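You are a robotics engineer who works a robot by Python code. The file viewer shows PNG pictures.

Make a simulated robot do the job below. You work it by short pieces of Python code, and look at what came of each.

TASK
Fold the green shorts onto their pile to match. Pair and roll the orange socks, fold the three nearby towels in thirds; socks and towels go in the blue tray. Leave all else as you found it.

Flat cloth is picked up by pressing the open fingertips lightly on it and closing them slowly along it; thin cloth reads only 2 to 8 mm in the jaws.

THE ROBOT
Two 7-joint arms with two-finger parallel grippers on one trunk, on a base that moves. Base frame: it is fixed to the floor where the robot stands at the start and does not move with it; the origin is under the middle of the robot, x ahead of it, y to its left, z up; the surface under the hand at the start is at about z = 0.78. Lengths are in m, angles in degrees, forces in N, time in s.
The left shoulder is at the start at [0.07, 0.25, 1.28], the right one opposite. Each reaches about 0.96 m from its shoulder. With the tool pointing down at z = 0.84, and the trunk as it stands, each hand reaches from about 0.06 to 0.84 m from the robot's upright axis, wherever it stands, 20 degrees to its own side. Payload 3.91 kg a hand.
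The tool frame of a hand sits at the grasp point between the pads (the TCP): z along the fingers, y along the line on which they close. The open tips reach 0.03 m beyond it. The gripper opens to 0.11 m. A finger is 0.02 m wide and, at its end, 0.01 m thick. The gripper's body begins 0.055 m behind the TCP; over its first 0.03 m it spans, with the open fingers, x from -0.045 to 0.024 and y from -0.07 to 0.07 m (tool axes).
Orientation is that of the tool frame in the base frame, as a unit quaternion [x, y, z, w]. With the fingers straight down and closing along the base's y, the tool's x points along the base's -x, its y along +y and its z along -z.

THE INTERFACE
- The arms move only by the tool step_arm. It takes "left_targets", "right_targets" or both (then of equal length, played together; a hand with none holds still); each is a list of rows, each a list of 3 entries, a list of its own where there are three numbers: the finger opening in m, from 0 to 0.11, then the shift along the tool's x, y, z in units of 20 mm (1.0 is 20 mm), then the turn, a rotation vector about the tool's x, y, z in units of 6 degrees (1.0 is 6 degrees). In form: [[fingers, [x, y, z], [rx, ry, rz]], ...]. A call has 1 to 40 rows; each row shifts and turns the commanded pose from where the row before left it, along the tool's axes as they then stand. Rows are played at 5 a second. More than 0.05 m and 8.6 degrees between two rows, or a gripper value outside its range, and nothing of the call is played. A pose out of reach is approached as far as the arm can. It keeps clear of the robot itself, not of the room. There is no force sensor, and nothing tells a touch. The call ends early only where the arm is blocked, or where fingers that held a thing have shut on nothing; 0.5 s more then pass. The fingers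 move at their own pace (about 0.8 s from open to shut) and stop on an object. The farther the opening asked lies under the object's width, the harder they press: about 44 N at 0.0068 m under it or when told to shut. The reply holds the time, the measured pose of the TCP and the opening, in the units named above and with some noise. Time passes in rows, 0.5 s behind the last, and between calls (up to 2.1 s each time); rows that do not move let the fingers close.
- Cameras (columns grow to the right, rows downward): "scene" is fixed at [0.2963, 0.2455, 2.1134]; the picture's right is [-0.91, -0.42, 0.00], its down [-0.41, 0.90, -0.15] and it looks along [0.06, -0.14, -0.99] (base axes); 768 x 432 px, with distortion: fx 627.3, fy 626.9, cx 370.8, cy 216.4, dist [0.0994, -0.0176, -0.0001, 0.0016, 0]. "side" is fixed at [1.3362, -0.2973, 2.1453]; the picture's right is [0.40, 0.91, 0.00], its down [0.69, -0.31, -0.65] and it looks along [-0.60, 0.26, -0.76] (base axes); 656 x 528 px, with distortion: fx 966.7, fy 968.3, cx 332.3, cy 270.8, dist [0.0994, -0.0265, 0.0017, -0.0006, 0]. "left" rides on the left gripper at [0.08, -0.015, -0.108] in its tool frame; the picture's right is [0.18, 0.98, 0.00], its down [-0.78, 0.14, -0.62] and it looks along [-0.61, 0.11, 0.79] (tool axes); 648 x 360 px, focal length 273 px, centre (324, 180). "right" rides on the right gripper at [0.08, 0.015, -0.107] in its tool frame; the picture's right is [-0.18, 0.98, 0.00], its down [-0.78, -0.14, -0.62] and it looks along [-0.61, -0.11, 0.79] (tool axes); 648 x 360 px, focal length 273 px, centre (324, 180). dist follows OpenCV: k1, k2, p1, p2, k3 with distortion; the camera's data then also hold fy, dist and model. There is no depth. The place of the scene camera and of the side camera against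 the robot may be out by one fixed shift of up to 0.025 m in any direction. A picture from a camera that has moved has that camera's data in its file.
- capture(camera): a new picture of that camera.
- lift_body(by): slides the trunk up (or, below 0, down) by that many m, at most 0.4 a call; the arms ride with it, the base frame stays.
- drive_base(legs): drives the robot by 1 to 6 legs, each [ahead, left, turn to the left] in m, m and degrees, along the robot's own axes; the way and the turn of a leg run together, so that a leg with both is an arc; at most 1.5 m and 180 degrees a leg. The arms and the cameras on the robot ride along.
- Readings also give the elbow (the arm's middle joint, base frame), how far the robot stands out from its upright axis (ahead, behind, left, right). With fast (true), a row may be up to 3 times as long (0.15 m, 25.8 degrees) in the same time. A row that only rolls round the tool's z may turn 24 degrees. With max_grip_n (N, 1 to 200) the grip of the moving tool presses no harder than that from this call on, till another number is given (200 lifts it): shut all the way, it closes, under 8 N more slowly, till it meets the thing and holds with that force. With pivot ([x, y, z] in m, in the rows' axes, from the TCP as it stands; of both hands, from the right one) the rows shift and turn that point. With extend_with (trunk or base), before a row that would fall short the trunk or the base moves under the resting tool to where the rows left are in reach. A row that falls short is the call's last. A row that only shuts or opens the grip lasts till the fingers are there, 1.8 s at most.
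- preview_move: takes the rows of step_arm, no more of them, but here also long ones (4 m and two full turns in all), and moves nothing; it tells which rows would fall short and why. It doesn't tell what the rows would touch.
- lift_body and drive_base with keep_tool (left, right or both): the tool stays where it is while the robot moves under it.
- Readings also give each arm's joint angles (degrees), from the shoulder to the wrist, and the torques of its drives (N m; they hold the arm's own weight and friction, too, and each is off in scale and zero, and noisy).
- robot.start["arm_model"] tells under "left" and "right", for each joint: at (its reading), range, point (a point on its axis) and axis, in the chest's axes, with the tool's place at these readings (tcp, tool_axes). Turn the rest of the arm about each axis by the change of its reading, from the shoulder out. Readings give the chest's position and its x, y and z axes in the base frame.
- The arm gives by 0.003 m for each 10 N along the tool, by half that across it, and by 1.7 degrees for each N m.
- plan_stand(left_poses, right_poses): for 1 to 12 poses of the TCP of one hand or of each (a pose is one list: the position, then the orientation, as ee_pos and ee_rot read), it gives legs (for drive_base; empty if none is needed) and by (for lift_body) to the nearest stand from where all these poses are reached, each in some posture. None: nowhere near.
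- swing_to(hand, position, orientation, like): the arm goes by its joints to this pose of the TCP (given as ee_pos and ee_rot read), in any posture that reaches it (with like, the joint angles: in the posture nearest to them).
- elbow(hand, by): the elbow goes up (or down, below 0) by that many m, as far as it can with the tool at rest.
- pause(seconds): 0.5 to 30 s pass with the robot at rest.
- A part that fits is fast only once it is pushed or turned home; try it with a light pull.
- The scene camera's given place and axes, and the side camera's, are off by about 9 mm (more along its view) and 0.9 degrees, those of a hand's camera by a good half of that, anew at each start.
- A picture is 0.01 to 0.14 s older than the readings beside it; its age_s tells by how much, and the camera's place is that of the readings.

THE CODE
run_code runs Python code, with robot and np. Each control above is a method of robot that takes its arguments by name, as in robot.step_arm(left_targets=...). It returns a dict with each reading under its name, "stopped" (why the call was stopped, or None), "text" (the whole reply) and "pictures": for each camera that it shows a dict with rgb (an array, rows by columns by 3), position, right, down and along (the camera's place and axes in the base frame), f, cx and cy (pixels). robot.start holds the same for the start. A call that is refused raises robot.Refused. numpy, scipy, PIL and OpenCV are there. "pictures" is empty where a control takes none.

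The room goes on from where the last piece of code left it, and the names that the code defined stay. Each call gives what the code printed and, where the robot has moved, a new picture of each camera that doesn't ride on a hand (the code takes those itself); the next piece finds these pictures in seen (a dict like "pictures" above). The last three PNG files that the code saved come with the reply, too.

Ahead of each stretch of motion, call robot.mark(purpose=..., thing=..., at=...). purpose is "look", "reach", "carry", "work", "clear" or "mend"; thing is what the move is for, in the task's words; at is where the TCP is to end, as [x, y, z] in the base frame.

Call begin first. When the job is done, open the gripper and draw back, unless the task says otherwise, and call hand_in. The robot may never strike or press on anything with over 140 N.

Request:
begin()

```text
The code runs in /workdir/runs/start0.
time: 0.0
left_ee_pos: [0.4676, 0.4592, 0.9513]
left_ee_rot: [-0.001, 1.0, 0.002, 0.002]
left_width: 0.11
left_joint angles: [19.8, 71.2, -29.1, 112.0, 70.1, -89.0, 30.1]
left_joint torques: [11.05, 19.59, 10.36, 2.98, -0.19, -0.05, 0.14]
left_elbow: [0.1331, 0.6248, 1.1559]
right_ee_pos: [0.5738, -0.0695, 0.9752]
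right_ee_rot: [-0.003, 1.0, 0.0, 0.0]
right_width: 0.11
right_joint angles: [62.3, 24.2, -70.1, 96.6, -114.6, 99.7, -114.5]
right_joint torques: [22.31, 1.19, 10.36, 4.93, 0.02, 0.11, -0.22]
right_elbow: [0.4029, -0.397, 1.1119]
trunk travel left (down, up): [-0.715, 0.225]
robot x, y, heading: [0.0014, 0.0007, 0.1]
stands out: [0.62, 0.29, 0.71, 0.47]
chest position: [0.0045, 0.0018, 1.2793]
chest axes: [[1.0, 0.0, -0.0034], [0.0, 1.0, -0.0013], [0.0034, 0.0013, 1.0]]
at 0 s; pictures: scene, side
```

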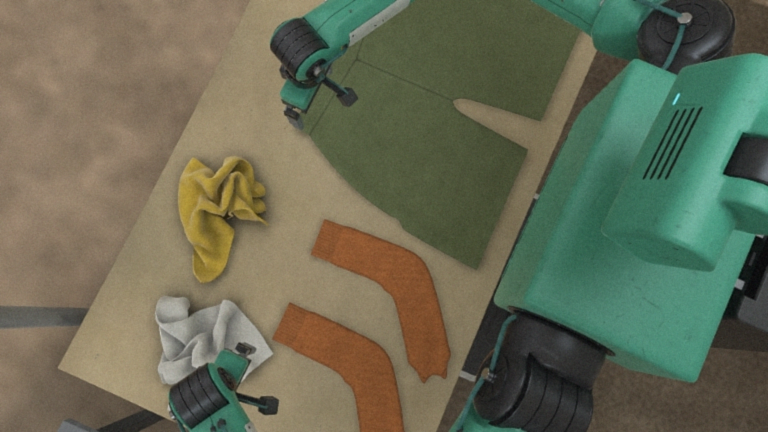

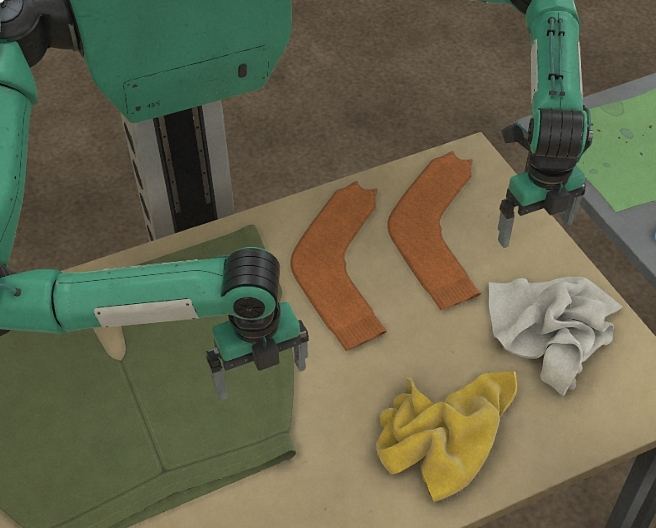

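```python
import numpy as np, cv2
from PIL import Image
print(robot.start.keys())
print(robot.start['text'])
print(robot.start['arm_model'])
P={}
for c in ['left','right','scene','side']:
    r=robot.capture(camera=c)
    P[c]=r['pictures'][c]
    print(c,{k:v for k,v in P[c].items() if k!='rgb'})
Image.fromarray(P['left']['rgb']).resize((1296,720),Image.LANCZOS).save('l.png')
Image.fromarray(P['right']['rgb']).resize((1296,720),Image.LANCZOS).save('r.png')
print([m for m in dir(robot) if not m.startswith('_')])
```

```text
dict_keys(['stopped', 'text', 'time', 'left_ee_pos', 'left_ee_rot', 'left_width', 'left_joint angles', 'left_joint torques', 'left_elbow', 'right_ee_pos', 'right_ee_rot', 'right_width', 'right_joint angles', 'right_joint torques', 'right_elbow', 'trunk travel left (down, up)', 'robot x, y, heading', 'stands out', 'chest position', 'chest axes', 'pictures', 'arm_model'])
time: 0.0
left_ee_pos: [0.4676, 0.4592, 0.9513]
left_ee_rot: [-0.001, 1.0, 0.002, 0.002]
left_width: 0.11
left_joint angles: [19.8, 71.2, -29.1, 112.0, 70.1, -89.0, 30.1]
left_joint torques: [11.05, 19.59, 10.36, 2.98, -0.19, -0.05, 0.14]
left_elbow: [0.1331, 0.6248, 1.1559]
right_ee_pos: [0.5738, -0.0695, 0.9752]
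right_ee_rot: [-0.003, 1.0, 0.0, 0.0]
right_width: 0.11
right_joint angles: [62.3, 24.2, -70.1, 96.6, -114.6, 99.7, -114.5]
right_joint torques: [22.31, 1.19, 10.36, 4.93, 0.02, 0.11, -0.22]
right_elbow: [0.4029, -0.397, 1.1119]
trunk travel left (down, up): [-0.715, 0.225]
robot x, y, heading: [0.0014, 0.0007, 0.1]
stands out: [0.62, 0.29, 0.71, 0.47]
chest position: [0.0045, 0.0018, 1.2793]
chest axes: [[1.0, 0.0, -0.0034], [0.0, 1.0, -0.0013], [0.0034, 0.0013, 1.0]]
{'left': {'at': [19.78, 71.19, -29.09, 112.0, 70.1, -89.01, 30.11], 'range': [[-66.0, 170.0], [-23.0, 147.0], [-147.0, 147.0], [2.0, 144.0], [-164.0, 164.0], [-115.0, 115.0], [-172.0, 172.0]], 'point': [[0.0656, 0.1727, 0.0008], [0.0656, 0.2483, 0.0009], [0.0789, 0.362, -0.0353], [0.1293, 0.624, -0.1225], [0.2412, 0.5812, -0.1305], [0.4591, 0.4554, -0.1333], [0.4596, 0.4557, -0.1883]], 'axis': [[0.0, -1.0, -0.0013], [0.9399, -0.0004, 0.3416], [-0.1102, -0.947, 0.3019], [-0.1743, -0.2806, -0.9439], [-0.866, 0.5, 0.0113], [-0.5001, -0.8659, -0.0108], [-0.0106, -0.0063, 0.9999]], 'slides': [False, False, False, False, False, False, False], 'tcp': [0.4611, 0.4566, -0.3233], 'tool_axes': [[-0.9999, -0.0017, -0.0106], [-0.0018, 1.0, 0.0063], [0.0106, 0.0063, -0.9999]]}, 'right': {'at': [62.26, 24.22, -70.05, 96.57, -114.61, 99.67, -114.54], 'range': [[-66.0, 170.0], [-23.0, 147.0], [-147.0, 147.0], [2.0, 144.0], [-164.0, 164.0], [-115.0, 115.0], [-172.0, 172.0]], 'point': [[0.0656, -0.1761, 0.0003], [0.0656, -0.2517, 0.0002], [0.1627, -0.3008, -0.0504], [0.3991, -0.3984, -0.1662], [0.4641, -0.2982, -0.1538], [0.5657, -0.0722, -0.1104], [0.5661, -0.0721, -0.1654]], 'axis': [[0.0, -1.0, -0.0013], [-0.4625, 0.0012, -0.8866], [0.8086, -0.4097, -0.4223], [0.3106, -0.3123, 0.8978], [0.404, 0.8983, 0.1728], [-0.9116, 0.411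, -0.0054], [0.0069, 0.0022, -1.0]], 'slides': [False, False, False, False, False, False, False], 'tcp': [0.5671, -0.0718, -0.3004], 'tool_axes': [[-1.0, -0.0048, -0.0069], [-0.0048, 1.0, 0.0022], [0.0069, 0.0022, -1.0]]}}
left {'position': array([0.3862, 0.4437, 1.0585]), 'right': array([-0.1812,  0.9835,  0.0036]), 'down': array([0.7727, 0.1401, 0.6192]), 'along': array([ 0.6084,  0.1149, -0.7853]), 'f': 273.3, 'cx': 324.0, 'cy': 180.0, 'age_s': 0.085}
right {'position': array([ 0.4939, -0.0551,  1.0832]), 'right': array([1.721e-01, 9.850e-01, 1.000e-04]), 'down': array([ 0.7762, -0.1357,  0.6156]), 'along': array([ 0.6065, -0.1059, -0.788 ]), 'f': 273.3, 'cx': 324.0, 'cy': 180.0, 'age_s': 0.07}
scene {'position': array([0.2963, 0.2455, 2.1134]), 'right': array([-0.9086, -0.4176,  0.    ]), 'down': array([-0.4128,  0.8981, -0.1514]), 'along': array([ 0.0632, -0.1375, -0.9885]), 'f': 627.3, 'cx': 370.8, 'cy': 216.4, 'fy': 626.9, 'dist': array([ 0.0994, -0.0176, -0.0001,  0.0016,  0.    ]), 'model': 'radial', 'age_s': 0.089}
side {'position': array([ 1.3362, -0.2973,  2.1453]), 'right': array([0.4046, 0.9145, 0.    ]), 'down': array([ 0.6929, -0.3065, -0.6526]), 'along': array([-0.5968,  0.264 , -0.7577]), 'f': 966.7, 'cx': 332.3, 'cy': 270.8, 'fy': 968.3, 'dist': array([ 0.0994, -0.0265,  0.0017, -0.0006,  0.    ]), 'model': 'radial', 'age_s': 0.093}
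['Refused', 'start']
at 0 s; pictures: l.png, r.png
```

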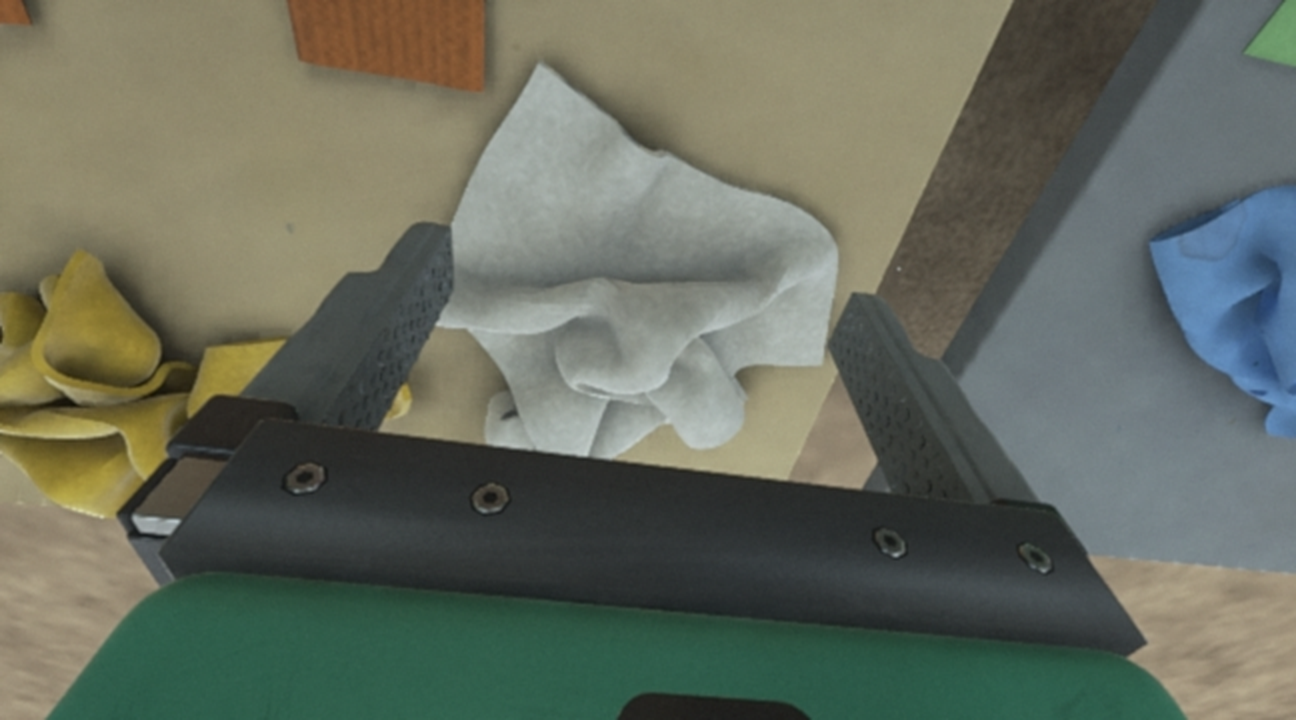

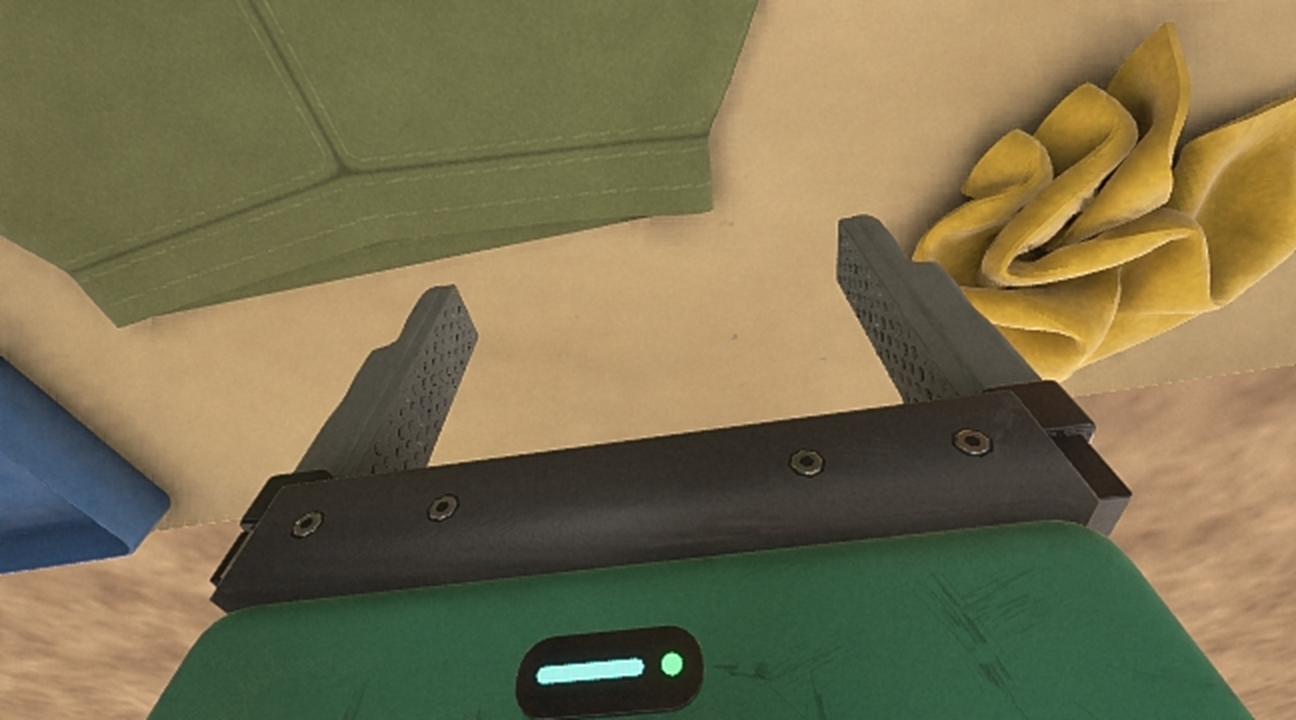

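```python
src = r'''
import numpy as np, cv2
from PIL import Image, ImageDraw
from scipy.spatial.transform import Rotation as Rot, Slerp
def Kd(p):
    K=np.array([[p['f'],0,p['cx']],[0,p.get('fy',p['f']),p['cy']],[0,0,1.]])
    d=np.array(p.get('dist',np.zeros(5)),float)
    return K,d
def Rc(p):
    return np.stack([p['right'],p['down'],p['along']]).astype(float)
def proj(p,X):
    X=np.asarray(X,float).reshape(-1,3)
    c=(X-p['position'])@Rc(p).T
    x=c[:,0]/c[:,2]; y=c[:,1]/c[:,2]
    K,d=Kd(p); r2=x*x+y*y
    rad=1+d[0]*r2+d[1]*r2**2+d[4]*r2**3
    xd=x*rad+2*d[2]*x*y+d[3]*(r2+2*x*x); yd=y*rad+d[2]*(r2+2*y*y)+2*d[3]*x*y
    uv=np.stack([K[0,0]*xd+K[0,2],K[1,1]*yd+K[1,2]],1)
    bad=(c[:,2]<=0.01)|((r2>1.2)&(abs(d[0])>0))
    uv[bad]=-1e4
    return uv
def ray(p,uv):
    K,d=Kd(p)
    n=cv2.undistortPoints(np.asarray(uv,float).reshape(-1,1,2),K,d).reshape(-1,2)
    v=np.c_[n,np.ones(len(n))]@np.linalg.inv(Rc(p)).T
    return v/np.linalg.norm(v,axis=1,keepdims=True)
def unp(p,uv,z=0.78):
    v=ray(p,uv); t=(z-p['position'][2])/v[:,2]
    return p['position']+v*t[:,None]
def tri(lst):
    A=np.zeros((3,3));b=np.zeros(3)
    for p,uv in lst:
        v=ray(p,[uv])[0]; M=np.eye(3)-np.outer(v,v); A+=M; b+=M@p['position']
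    X=np.linalg.solve(A,b)
    res=[np.linalg.norm(np.cross(X-p['position'],ray(p,[uv])[0])) for p,uv in lst]
    return X,np.round(res,4)
def ortho(p,xr,yr,z=0.78,s=1000,grid=0.05,lab=True):
    # image: up = +x, left = +y
    H=int((xr[1]-xr[0])*s);W=int((yr[1]-yr[0])*s)
    xs=xr[1]-(np.arange(H))/s; ys=yr[1]-(np.arange(W))/s
    X,Y=np.meshgrid(xs,ys,indexing='ij')
    uv=proj(p,np.stack([X.ravel(),Y.ravel(),np.full(X.size,z)],1)).astype(np.float32)
    im=cv2.remap(p['rgb'],uv[:,0].reshape(H,W),uv[:,1].reshape(H,W),cv2.INTER_CUBIC)
    if grid:
        ov=im.copy()
        for x in np.arange(np.ceil(xr[0]/grid-1e-6)*grid,xr[1],grid):
            r=int(round((xr[1]-x)*s)); cv2.line(ov,(0,r),(W,r),(255,255,255),1)
        for y in np.arange(np.ceil(yr[0]/grid-1e-6)*grid,yr[1],grid):
            c=int(round((yr[1]-y)*s)); cv2.line(ov,(c,0),(c,H),(255,255,255),1)
        im=cv2.addWeighted(ov,0.25,im,0.75,0)
        if lab:
            for x in np.arange(np.ceil(xr[0]/grid-1e-6)*grid,xr[1],grid):
                r=int(round((xr[1]-x)*s)); cv2.putText(im,'%.2f'%x,(2,r+4),0,0.4,(255,255,0),1,cv2.LINE_AA)
            for y in np.arange(np.ceil(yr[0]/grid-1e-6)*grid,yr[1],grid):
                c=int(round((yr[1]-y)*s)); cv2.putText(im,'%.2f'%y,(c-16,12),0,0.4,(255,255,0),1,cv2.LINE_AA)
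    return im
def save(im,name,k=1):
    I=Image.fromarray(im)
    if k!=1: I=I.resize((int(I.width*k),int(I.height*k)),Image.LANCZOS)
    I.save(name)
def crop(p,box,name,k=3):
    x0,y0,x1,y1=box; save(p['rgb'][y0:y1,x0:x1],name,k)
'''
open('h1.py','w').write(src); exec(src)
P0=dict(P)
save(ortho(P['scene'],(0.0,0.9),(-0.5,0.9),s=900),'o1.png')
save(ortho(P['side'],(0.0,0.9),(-0.5,0.9),s=900),'o2.png')
a=ortho(P['left'],(0.0,0.9),(0.2,1.0),s=900); b=ortho(P['right'],(0.0,0.9),(-0.6,0.2),s=900)
save(np.hstack([a,b]),'o3.png')
```

```text
at 0 s; pictures: o1.png, o2.png, o3.png
```

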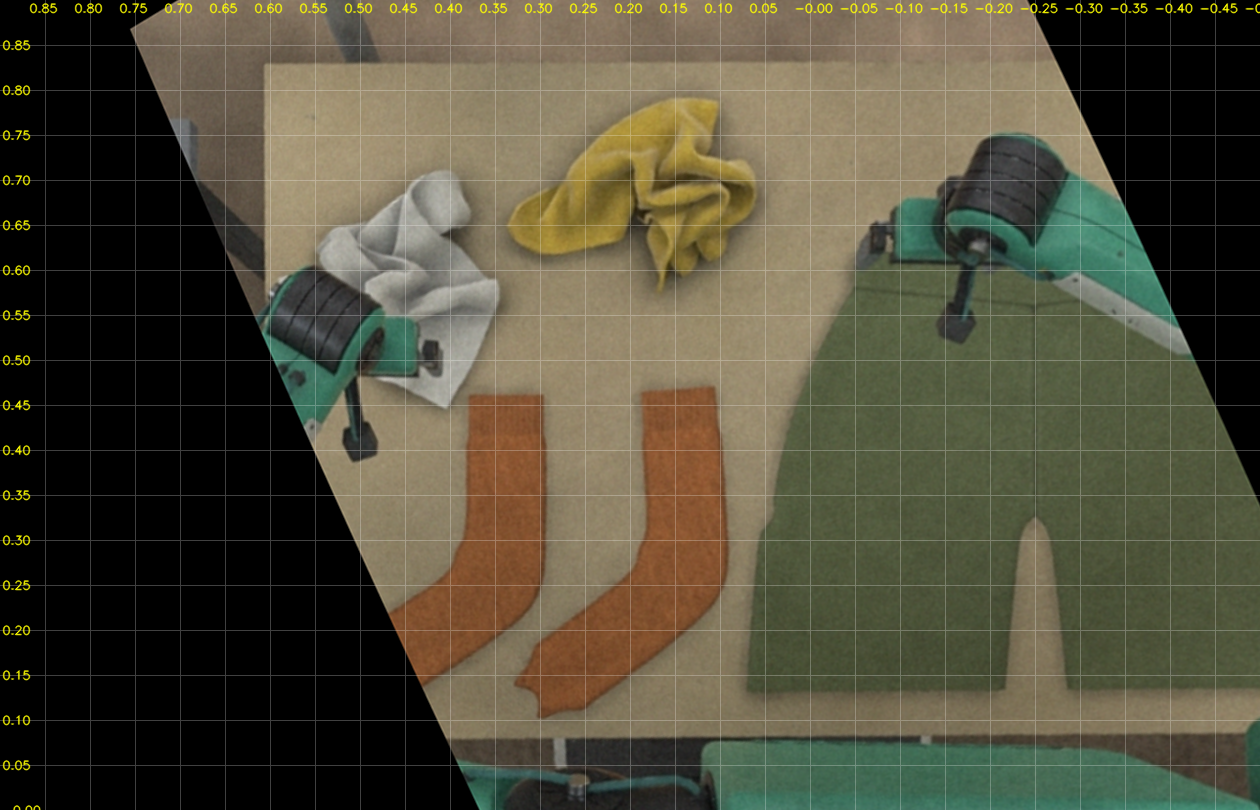

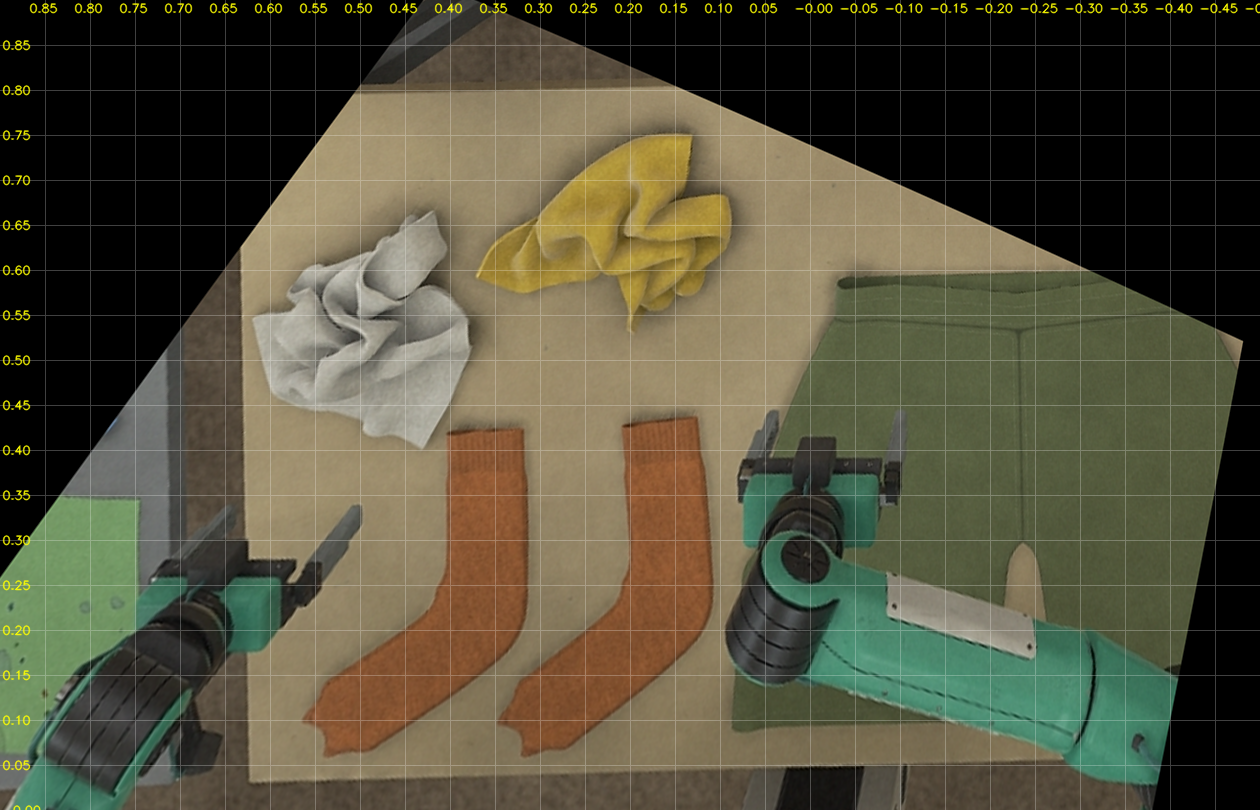

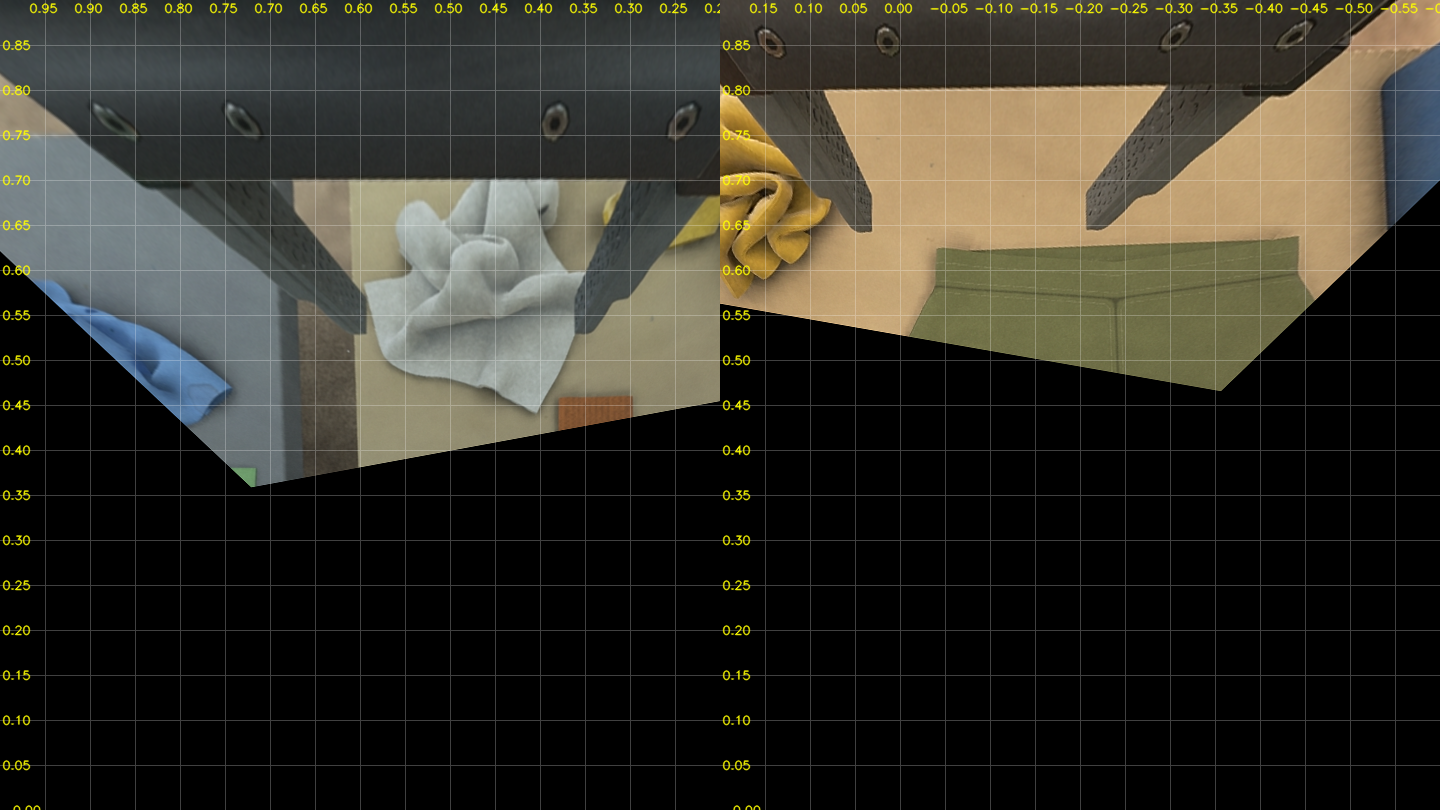

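```python
src2 = r'''
from scipy.interpolate import PchipInterpolator, CubicHermiteSpline
RD=Rot.from_quat([0,1,0,0])
def RR(yaw=0,pitch=0,roll=0):
    # pitch>0: fingers point along the heading (yaw); roll>0: fingers point to the left of heading
    return Rot.from_euler('z',yaw,degrees=True)*Rot.from_euler('y',-pitch,degrees=True)*Rot.from_euler('x',roll,degrees=True)*RD
def toypr(R,ref=0):
    e=(R*RD.inv()).as_euler('ZYX',degrees=True)
    y=e[0]+360*round((ref-e[0])/360)
    return np.array([y,-e[1],e[2]])
CMD={}   # hand -> [x,y,z,yaw,pitch,roll,width]
LAST={}
def sync(r,hands=('left','right'),w=None):
    for h in hands:
        ref=CMD[h][3] if h in CMD else 0
        ww=CMD[h][6] if h in CMD else r[h+'_width']
        CMD[h]=np.r_[r[h+'_ee_pos'],toypr(Rot.from_quat(r[h+'_ee_rot']),ref),ww]
def K(p=None,yaw=None,pitch=None,roll=None,w=None,x=None,y=None,z=None):
    a=np.full(7,np.nan)
    if p is not None: a[:3]=p
    for i,v in enumerate([x,y,z,yaw,pitch,roll,w]):
        if v is not None: a[i]=v
    return a
def plan(keys,v=0.18,av=32,start=None):
    # keys: list of dict(L=K(),R=K(),v=,t=,stop=)
    start=start or CMD
    hs=[h for h,k in (('left','L'),('right','R')) if any(k in q for q in keys)]
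    pts={h:[start[h].copy()] for h in hs}; T=[0.]; stops=[True]
    for q in keys:
        dt=0.2
        for h in hs:
            a=pts[h][-1].copy(); k=q.get('L' if h=='left' else 'R')
            if k is not None:
                m=~np.isnan(k); a[m]=k[m]
            d=np.linalg.norm(a[:3]-pts[h][-1][:3]); an=np.degrees((RR(*pts[h][-1][3:6]).inv()*RR(*a[3:6])).magnitude())
            an=max(an,abs(a[3]-pts[h][-1][3])*0.9)
            dt=max(dt,d/q.get('v',v),an/q.get('av',av))
            pts[h].append(a)
        dt=max(dt,q.get('t',0)); T.append(T[-1]+dt); stops.append(q.get('stop',False))
    stops[-1]=True; T=np.array(T)
    for it in range(40):
        # snap stops to whole rows
        Ts=T.copy()
        last=0
        for i in range(1,len(T)):
            if stops[i]:
                dur=T[i]-T[last]; d2=np.ceil(dur/0.2-1e-6)*0.2
                Ts[last:i+1]=Ts[last]+(T[last:i+1]-T[last])*d2/dur; last=i
        n=int(round(Ts[-1]/0.2)); ts=np.arange(n+1)*0.2; out={}; bad=np.zeros(n,bool)
        for h in hs:
            Y=np.array(pts[h])
            D=PchipInterpolator(Ts,Y,axis=0).derivative()(Ts)
            for i,s in enumerate(stops):
                if s: D[i]*=0
            if len(Y)==2: D[:]=(Y[1]-Y[0])/Ts[1]*0.4
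            S=CubicHermiteSpline(Ts,Y,D,axis=0)(ts); S[-1]=Y[-1]; S[:,6]=np.clip(S[:,6],0,0.11); out[h]=S
            for i in range(n):
                if np.linalg.norm(S[i+1,:3]-S[i,:3])>0.0485 or np.degrees((RR(*S[i,3:6]).inv()*RR(*S[i+1,3:6])).magnitude())>8.4: bad[i]=True
        if not bad.any(): return out
        dT=np.diff(T)
        for j in set(np.clip(np.searchsorted(Ts,ts[:-1][bad]+0.1)-1,0,len(dT)-1)): dT[j]*=1.07
        T=np.r_[0,np.cumsum(dT)]
    raise Exception('plan')
def rows(S):
    o=[]
    for a,b in zip(S[:-1],S[1:]):
        Ra=RR(*a[3:6]);Rb=RR(*b[3:6])
        o.append([round(float(b[6]),4),[float(x) for x in Ra.inv().apply(b[:3]-a[:3])/0.02],[float(x) for x in np.degrees((Ra.inv()*Rb).as_rotvec())/6]])
    return o
def rep(r,full=False):
    LAST.update(r)
    s='t=%.1f stopped=%s'%(r['time'],r['stopped'])
    for h in ('left','right'):
        e=toypr(Rot.from_quat(r[h+'_ee_rot']),CMD[h][3])
        s+='\n %s pos %s ypr %s w %.4f | err %s | q %s'%(h,np.round(r[h+'_ee_pos'],4),np.round(e,1),r[h+'_width'],np.round((np.array(r[h+'_ee_pos'])-CMD[h][:3])*1000,1),np.round(r[h+'_joint angles']).astype(int))
        if full: s+=' elbow %s tq %s'%(r[h+'_elbow'],r[h+'_joint torques'])
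    print(s)
def prev(keys,**kw):
    out=plan(keys,**kw); n=len(next(iter(out.values())))-1
    k=int(np.ceil(n/40)); idx=list(range(0,n,k))+[n]
    r=robot.preview_move(**{h+'_targets':rows(S[idx]) for h,S in out.items()})
    print('rows',n,'step',k,r['text']); return r
def play(out,quiet=False,**kw):
    n=len(next(iter(out.values())))-1
    k=int(np.ceil(n/40)); cuts=np.round(np.linspace(0,n,k+1)).astype(int)
    for a,b in zip(cuts[:-1],cuts[1:]):
        r=robot.step_arm(**{h+'_targets':rows(S[a:b+1]) for h,S in out.items()},**kw)
        for h,S in out.items(): CMD[h]=S[b].copy()
        LAST.update(r)
        if r['stopped']:
            print(r['text']); rep(r); sync(r,list(out)); raise Exception('stopped: %s'%r['stopped'])
    if not quiet: rep(r)
    return r
def go(keys,v=0.18,av=32,quiet=False,**kw):
    return play(plan(keys,v=v,av=av),quiet=quiet,**kw)
def cap(c):
    return robot.capture(camera=c)['pictures'][c]
def mark(p,t,at): robot.mark(purpose=p,thing=t,at=[float(x) for x in at])
'''
open('h2.py','w').write(src2); exec(src2)
sync(robot.start)
for h in CMD: CMD[h][3:6]=0
print(CMD)
keys=[dict(L=K((0.42,0.60,1.22),yaw=75,pitch=5),R=K((0.45,-0.45,1.25),yaw=-80,pitch=5))]
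r=prev(keys)
```

```text
{'left': array([0.4676, 0.4592, 0.9513, 0.    , 0.    , 0.    , 0.11  ]), 'right': array([ 0.5738, -0.0695,  0.9752,  0.    ,  0.    ,  0.    ,  0.11  ])}
rows 14 step 1 every row is in reach
at 0 s; pictures: scene, side
```

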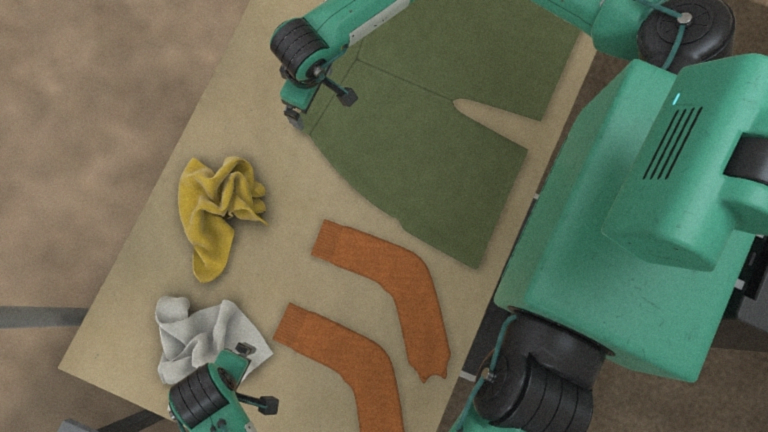

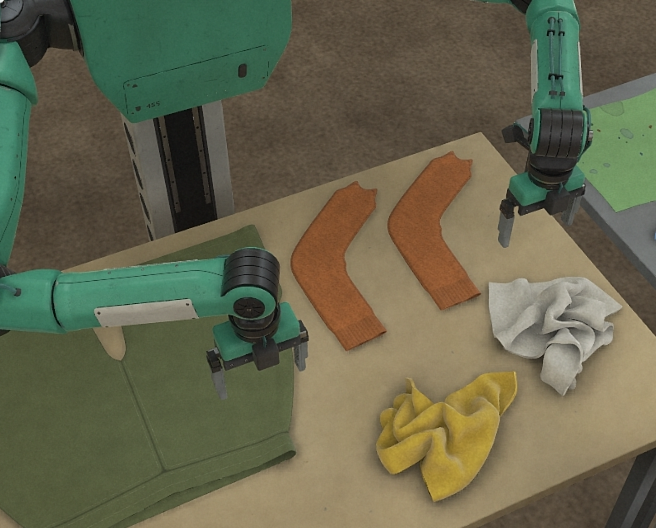

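```python
mark('look','pile, blue tray and third towel',(0.45,-0.45,1.25))
r=go(keys)
pl=cap('left');pr=cap('right'); L1,R1=pl,pr
save(pl['rgb'],'l.png',2);save(pr['rgb'],'r.png',2)
a=ortho(pl,(-0.2,1.1),(0.5,1.5),s=700,grid=0.1); b=ortho(pr,(-0.2,1.1),(-1.4,-0.3),s=700,grid=0.1)
save(np.hstack([a,b]),'o3.png')
```

```text
t=4.0 stopped=None
 left pos [0.4172 0.5977 1.2222] ypr [75.   5.2 -0.1] w 0.1100 | err [-2.8 -2.3  2.2] | q [ 23 107 -17 107 102 -92  86]
 right pos [ 0.4497 -0.4516  1.2505] ypr [-79.6   4.9  -0.2] w 0.1100 | err [-0.3 -1.6  0.5] | q [ 92  78 -66 115 -83 115 -63]
at 4 s; pictures: scene, side, l.png, r.png, o3.png
```

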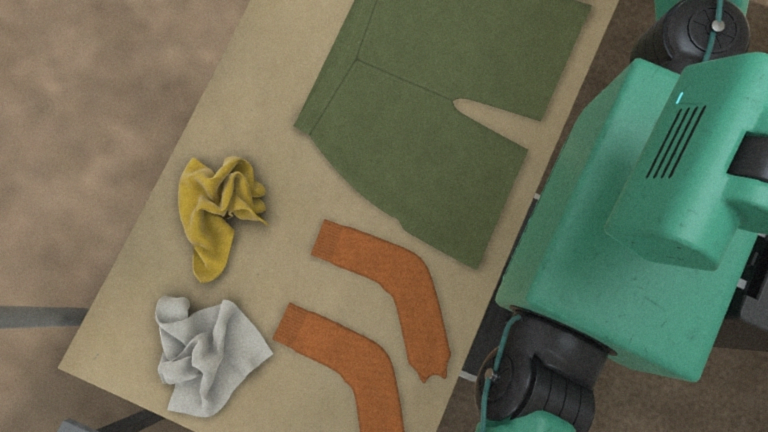

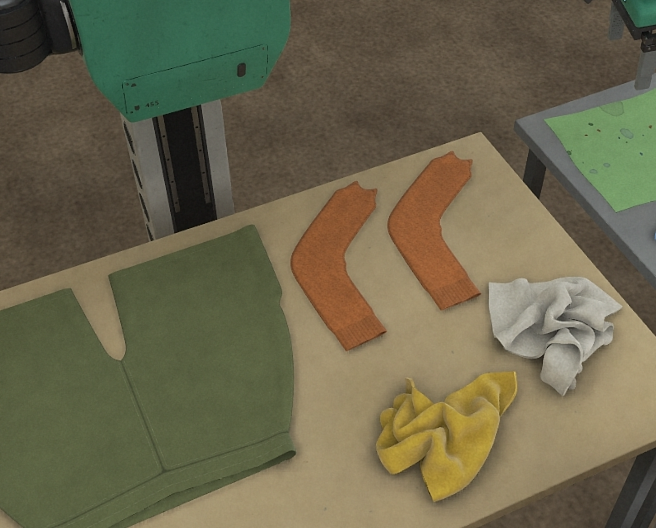

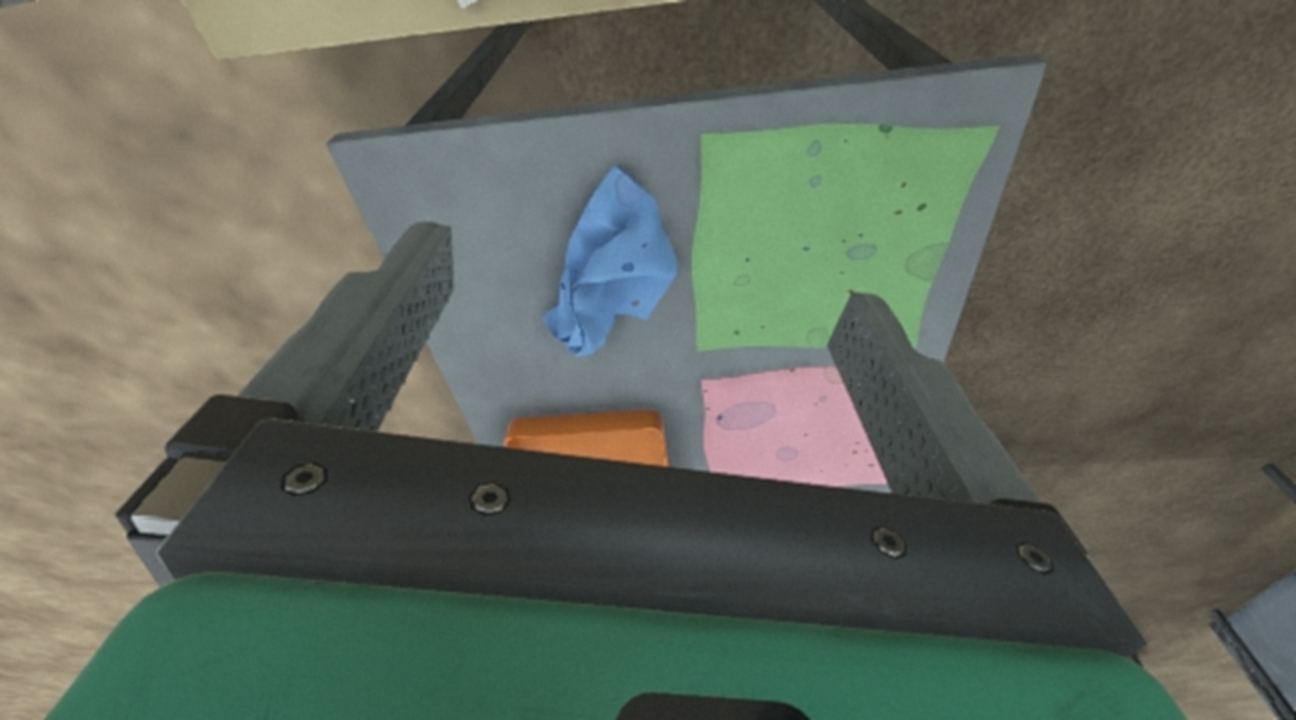

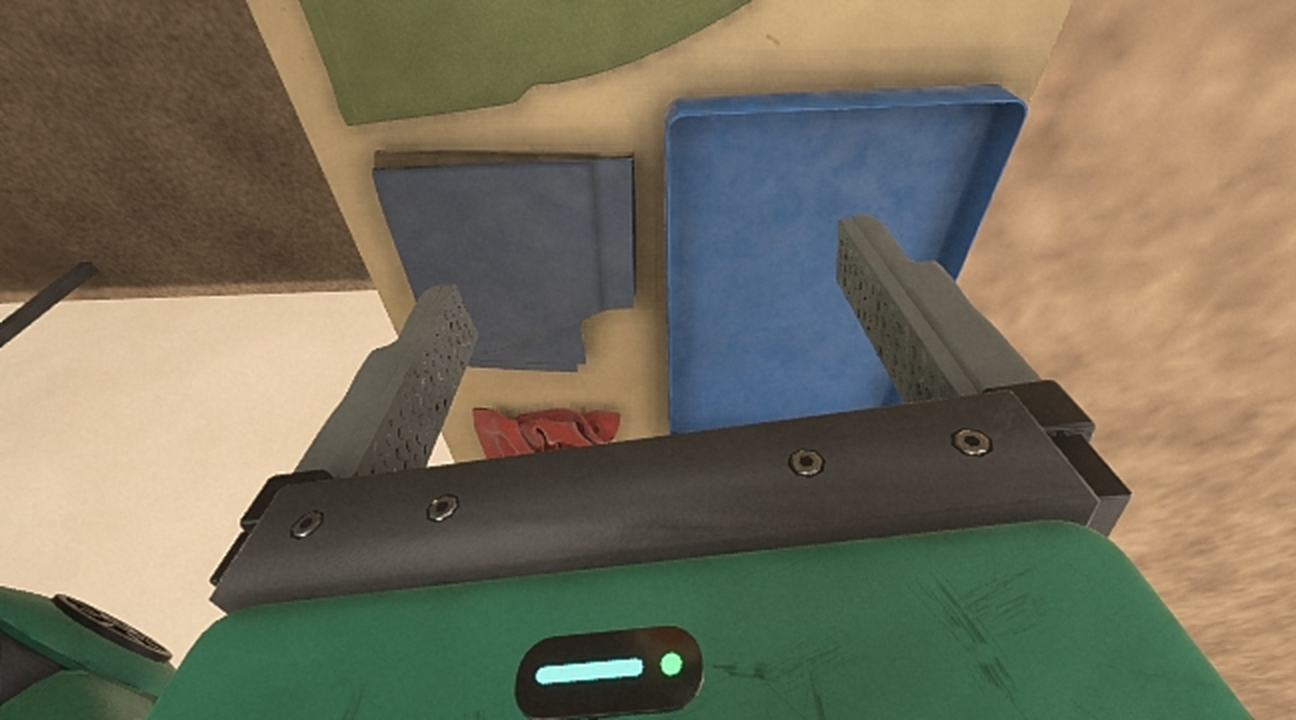

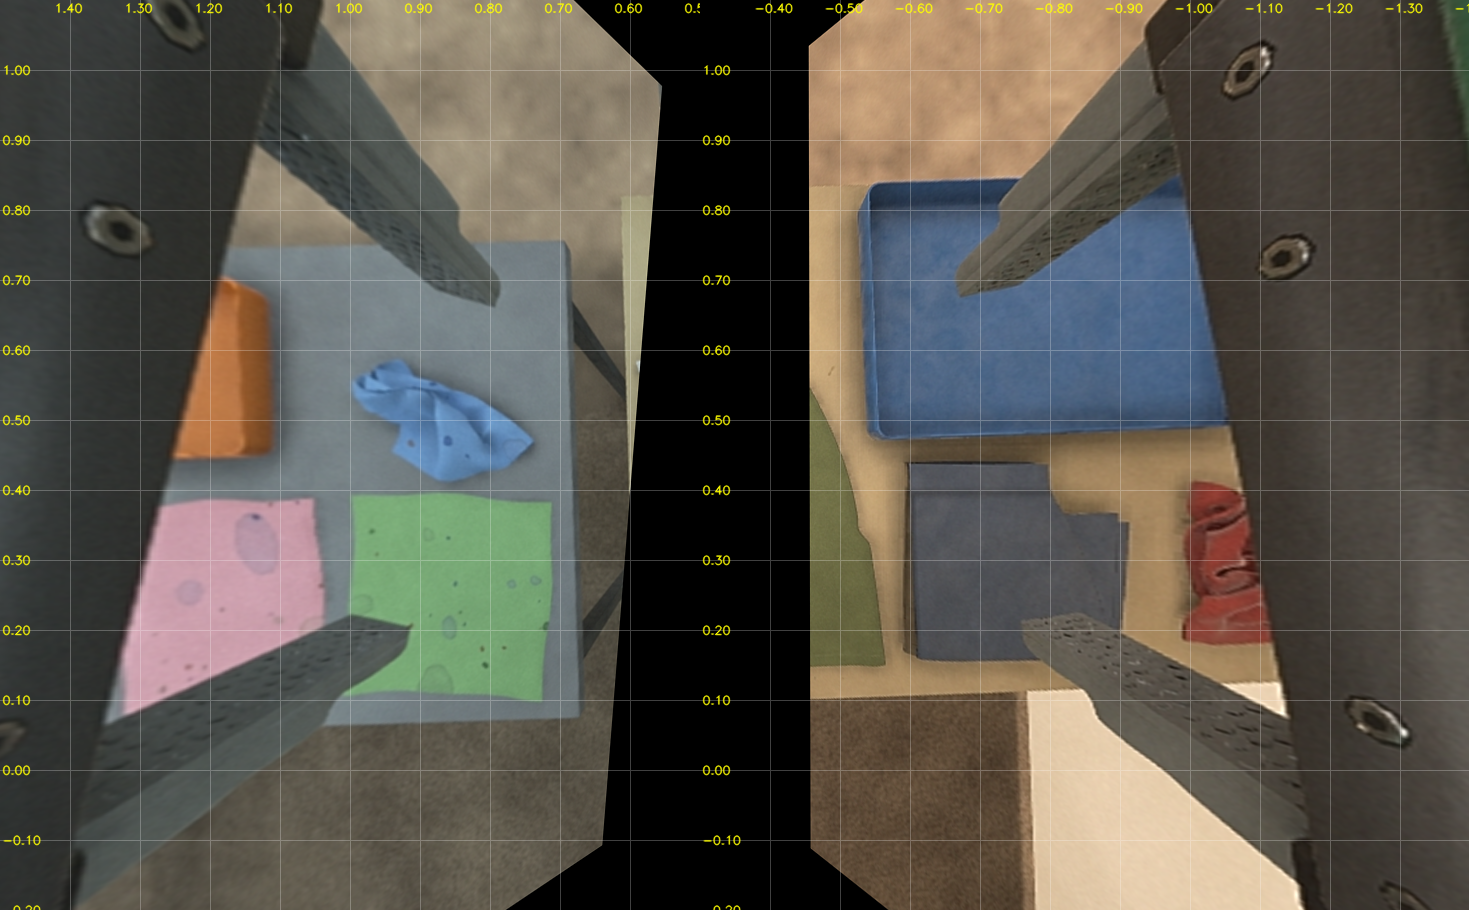

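```python
def capn(c,n=6):
    ps=[cap(c) for i in range(n)]
    p=dict(ps[-1]); p['rgb']=np.mean([q['rgb'] for q in ps],0).round().astype(np.uint8)
    for k in ('position','right','down','along'): p[k]=np.mean([q[k] for q in ps],0)
    return p
R1=capn('right'); S1=capn('scene'); D1=capn('side')
im=R1['rgb'][60:240,170:340].astype(float)
im=np.clip((im/255)**0.8*300,0,255).astype(np.uint8)
save(im,'a.png',6)
save(ortho(S1,(0.05,0.9),(-0.65,0.7),s=1100),'o1.png')
save(ortho(D1,(0.0,0.85),(-0.65,0.7),s=1100),'o2.png')
print(robot.capture(camera='left')['time'])
```

```text
Traceback (most recent call last):
  File "code5", line 13, in <module>
    print(robot.capture(camera='left')['time'])
          ~~~~~~~~~~~~~~~~~~~~~~~~~~~~^^^^^^^^
KeyError: 'time'
at 4 s; pictures: a.png, o1.png, o2.png
```

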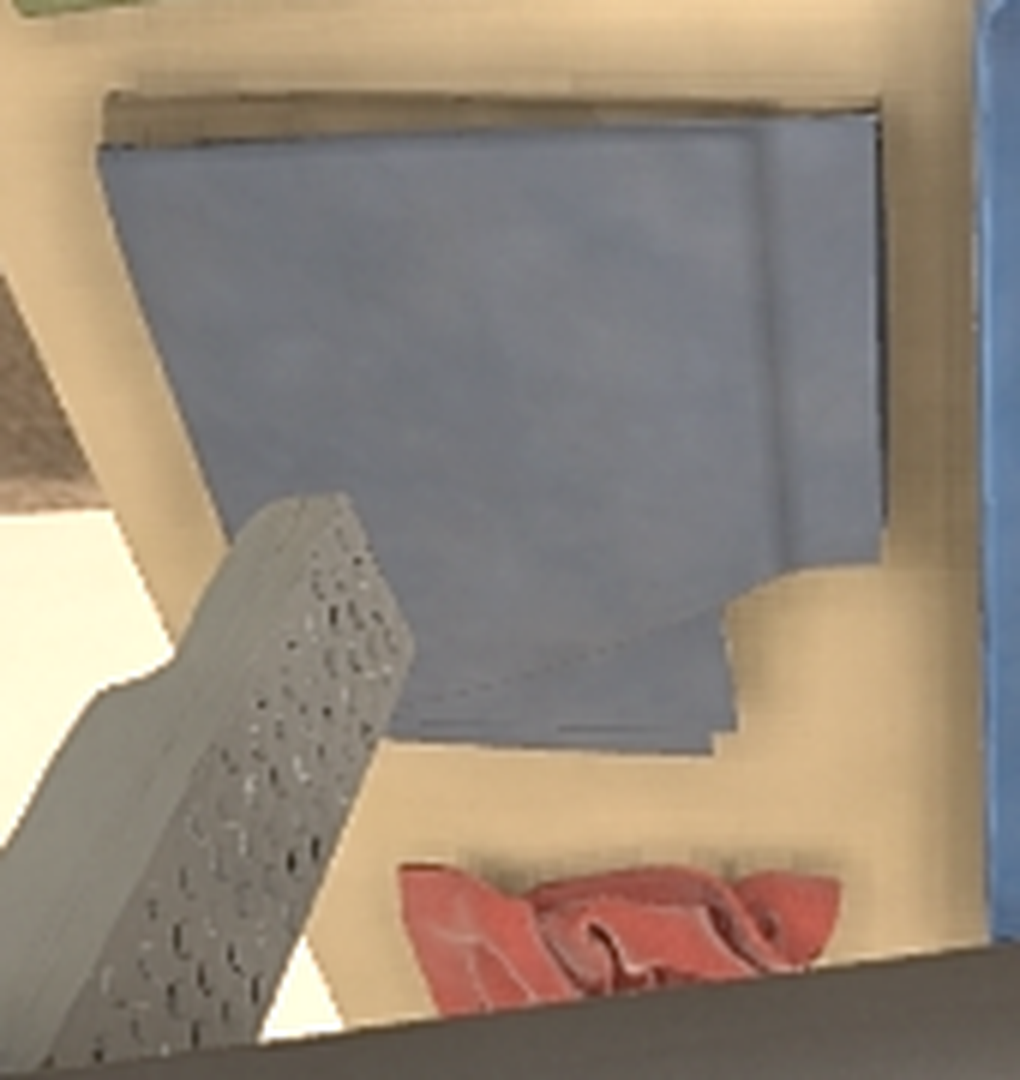

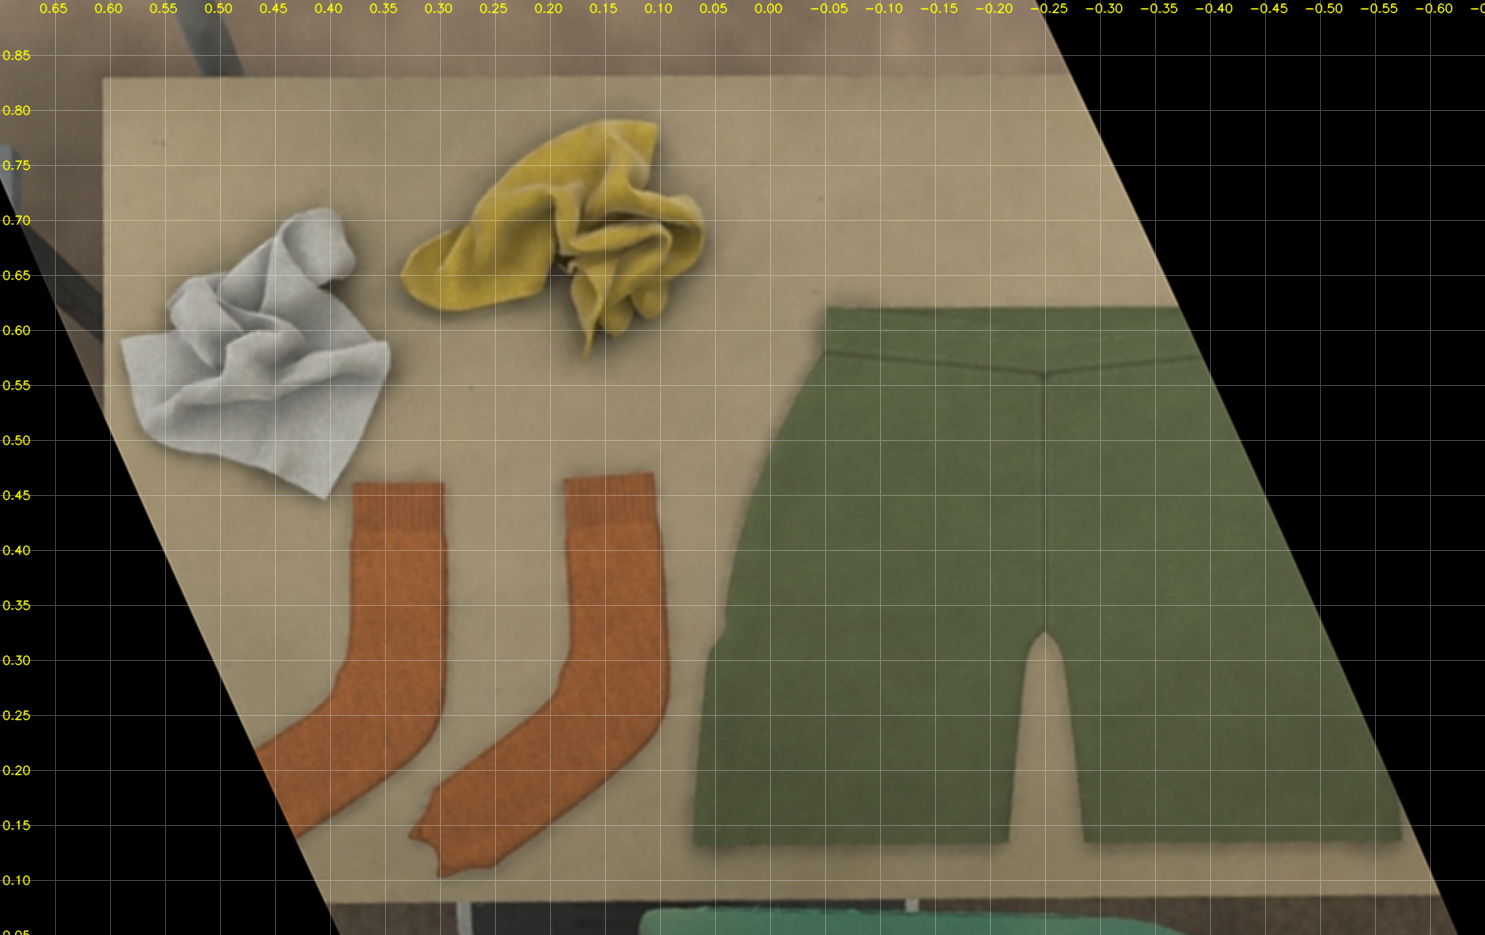

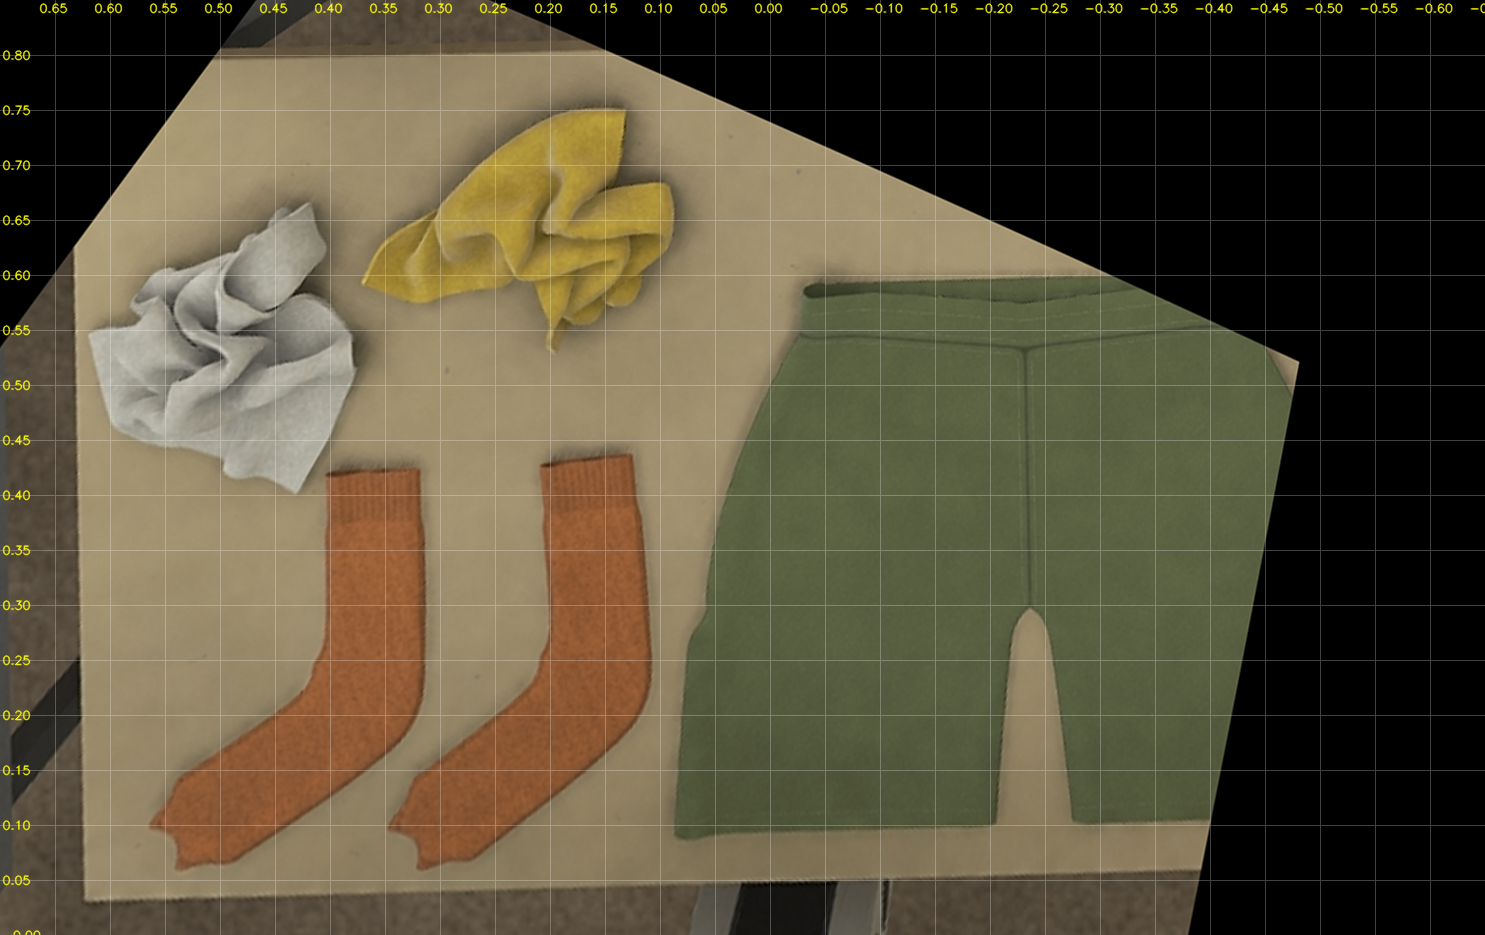

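```python
def zoomset(items,name,half=14,k=7,cols=7):
    tiles=[]
    for lab,p,uv in items:
        u,v=uv
        M=np.array([[k,0,half*k-u*k],[0,k,half*k-v*k]],float)
        t=cv2.warpAffine(p['rgb'],M,(2*half*k,2*half*k),flags=cv2.INTER_CUBIC)
        c=half*k
        cv2.drawMarker(t,(c,c),(255,0,255),cv2.MARKER_CROSS,12,1)
        cv2.putText(t,lab,(3,12),0,0.42,(255,255,255),1,cv2.LINE_AA); cv2.putText(t,'%.1f,%.1f'%(u,v),(3,2*c-5),0,0.42,(255,255,255),1,cv2.LINE_AA)
        t[0,:]=0;t[:,0]=0
        tiles.append(t)
    while len(tiles)%cols: tiles.append(np.zeros_like(tiles[0]))
    save(np.vstack([np.hstack(tiles[i:i+cols]) for i in range(0,len(tiles),cols)]),name)
IM=dict(S=S1,D=D1,L0=P0['left'],R0=P0['right'],L1=L1,R1=R1,S0=P0['scene'],D0=P0['side'])
F={
'tabFL':dict(S=(58,368),L1=(109.5,29)),
'junc':dict(S=(358,60),D=(162,470),R0=(171.5,86.5)),
'crotch':dict(S=(454,101),D=(122,360)),
'hemLo':dict(S=(478,269),D=(254,224)),
'hemLi':dict(S=(528,150),D=(108,274)),
'hemRi':dict(S=(541,121),D=(71,288)),
'hemRo':dict(S=(591,3),R1=(173,62.5)),
'waistL':dict(S=(293,126),D=(297,455),R0=(355.5,105.5)),
's1a':dict(S=(273,338),D=(481,293),L0=(242,45.5)),
's1b':dict(S=(290,303),D=(443,309),L0=(149,29.5)),
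's2a':dict(S=(311,255),D=(387,332),L0=(15,12)),
's2b':dict(S=(325,219),D=(347,350)),
'wt1':dict(S=(273,353),D=(489,282),L0=(270,31)),
'wt2':dict(S=(167,409),D=(622,308),L0=(411,182)),
'toe':dict(S=(445,378),D=(356,181)),
'sp1':dict(D=(451,353),L0=(145.5,114)),
'sp2':dict(D=(318,517),R0=(367,168.5)),
}
zoomset([(n+' '+c,IM[c],uv) for n,d in F.items() for c,uv in d.items()],'a.png')
crop(P0['side'],(190,300,330,420),'b.png',7)
a=P0['side']['rgb'][160:260,480:600]; b=P0['scene']['rgb'][60:160,250:370]
save(np.hstack([a,b]),'c.png',6)
```

```text
at 4 s; pictures: a.png, b.png, c.png
```

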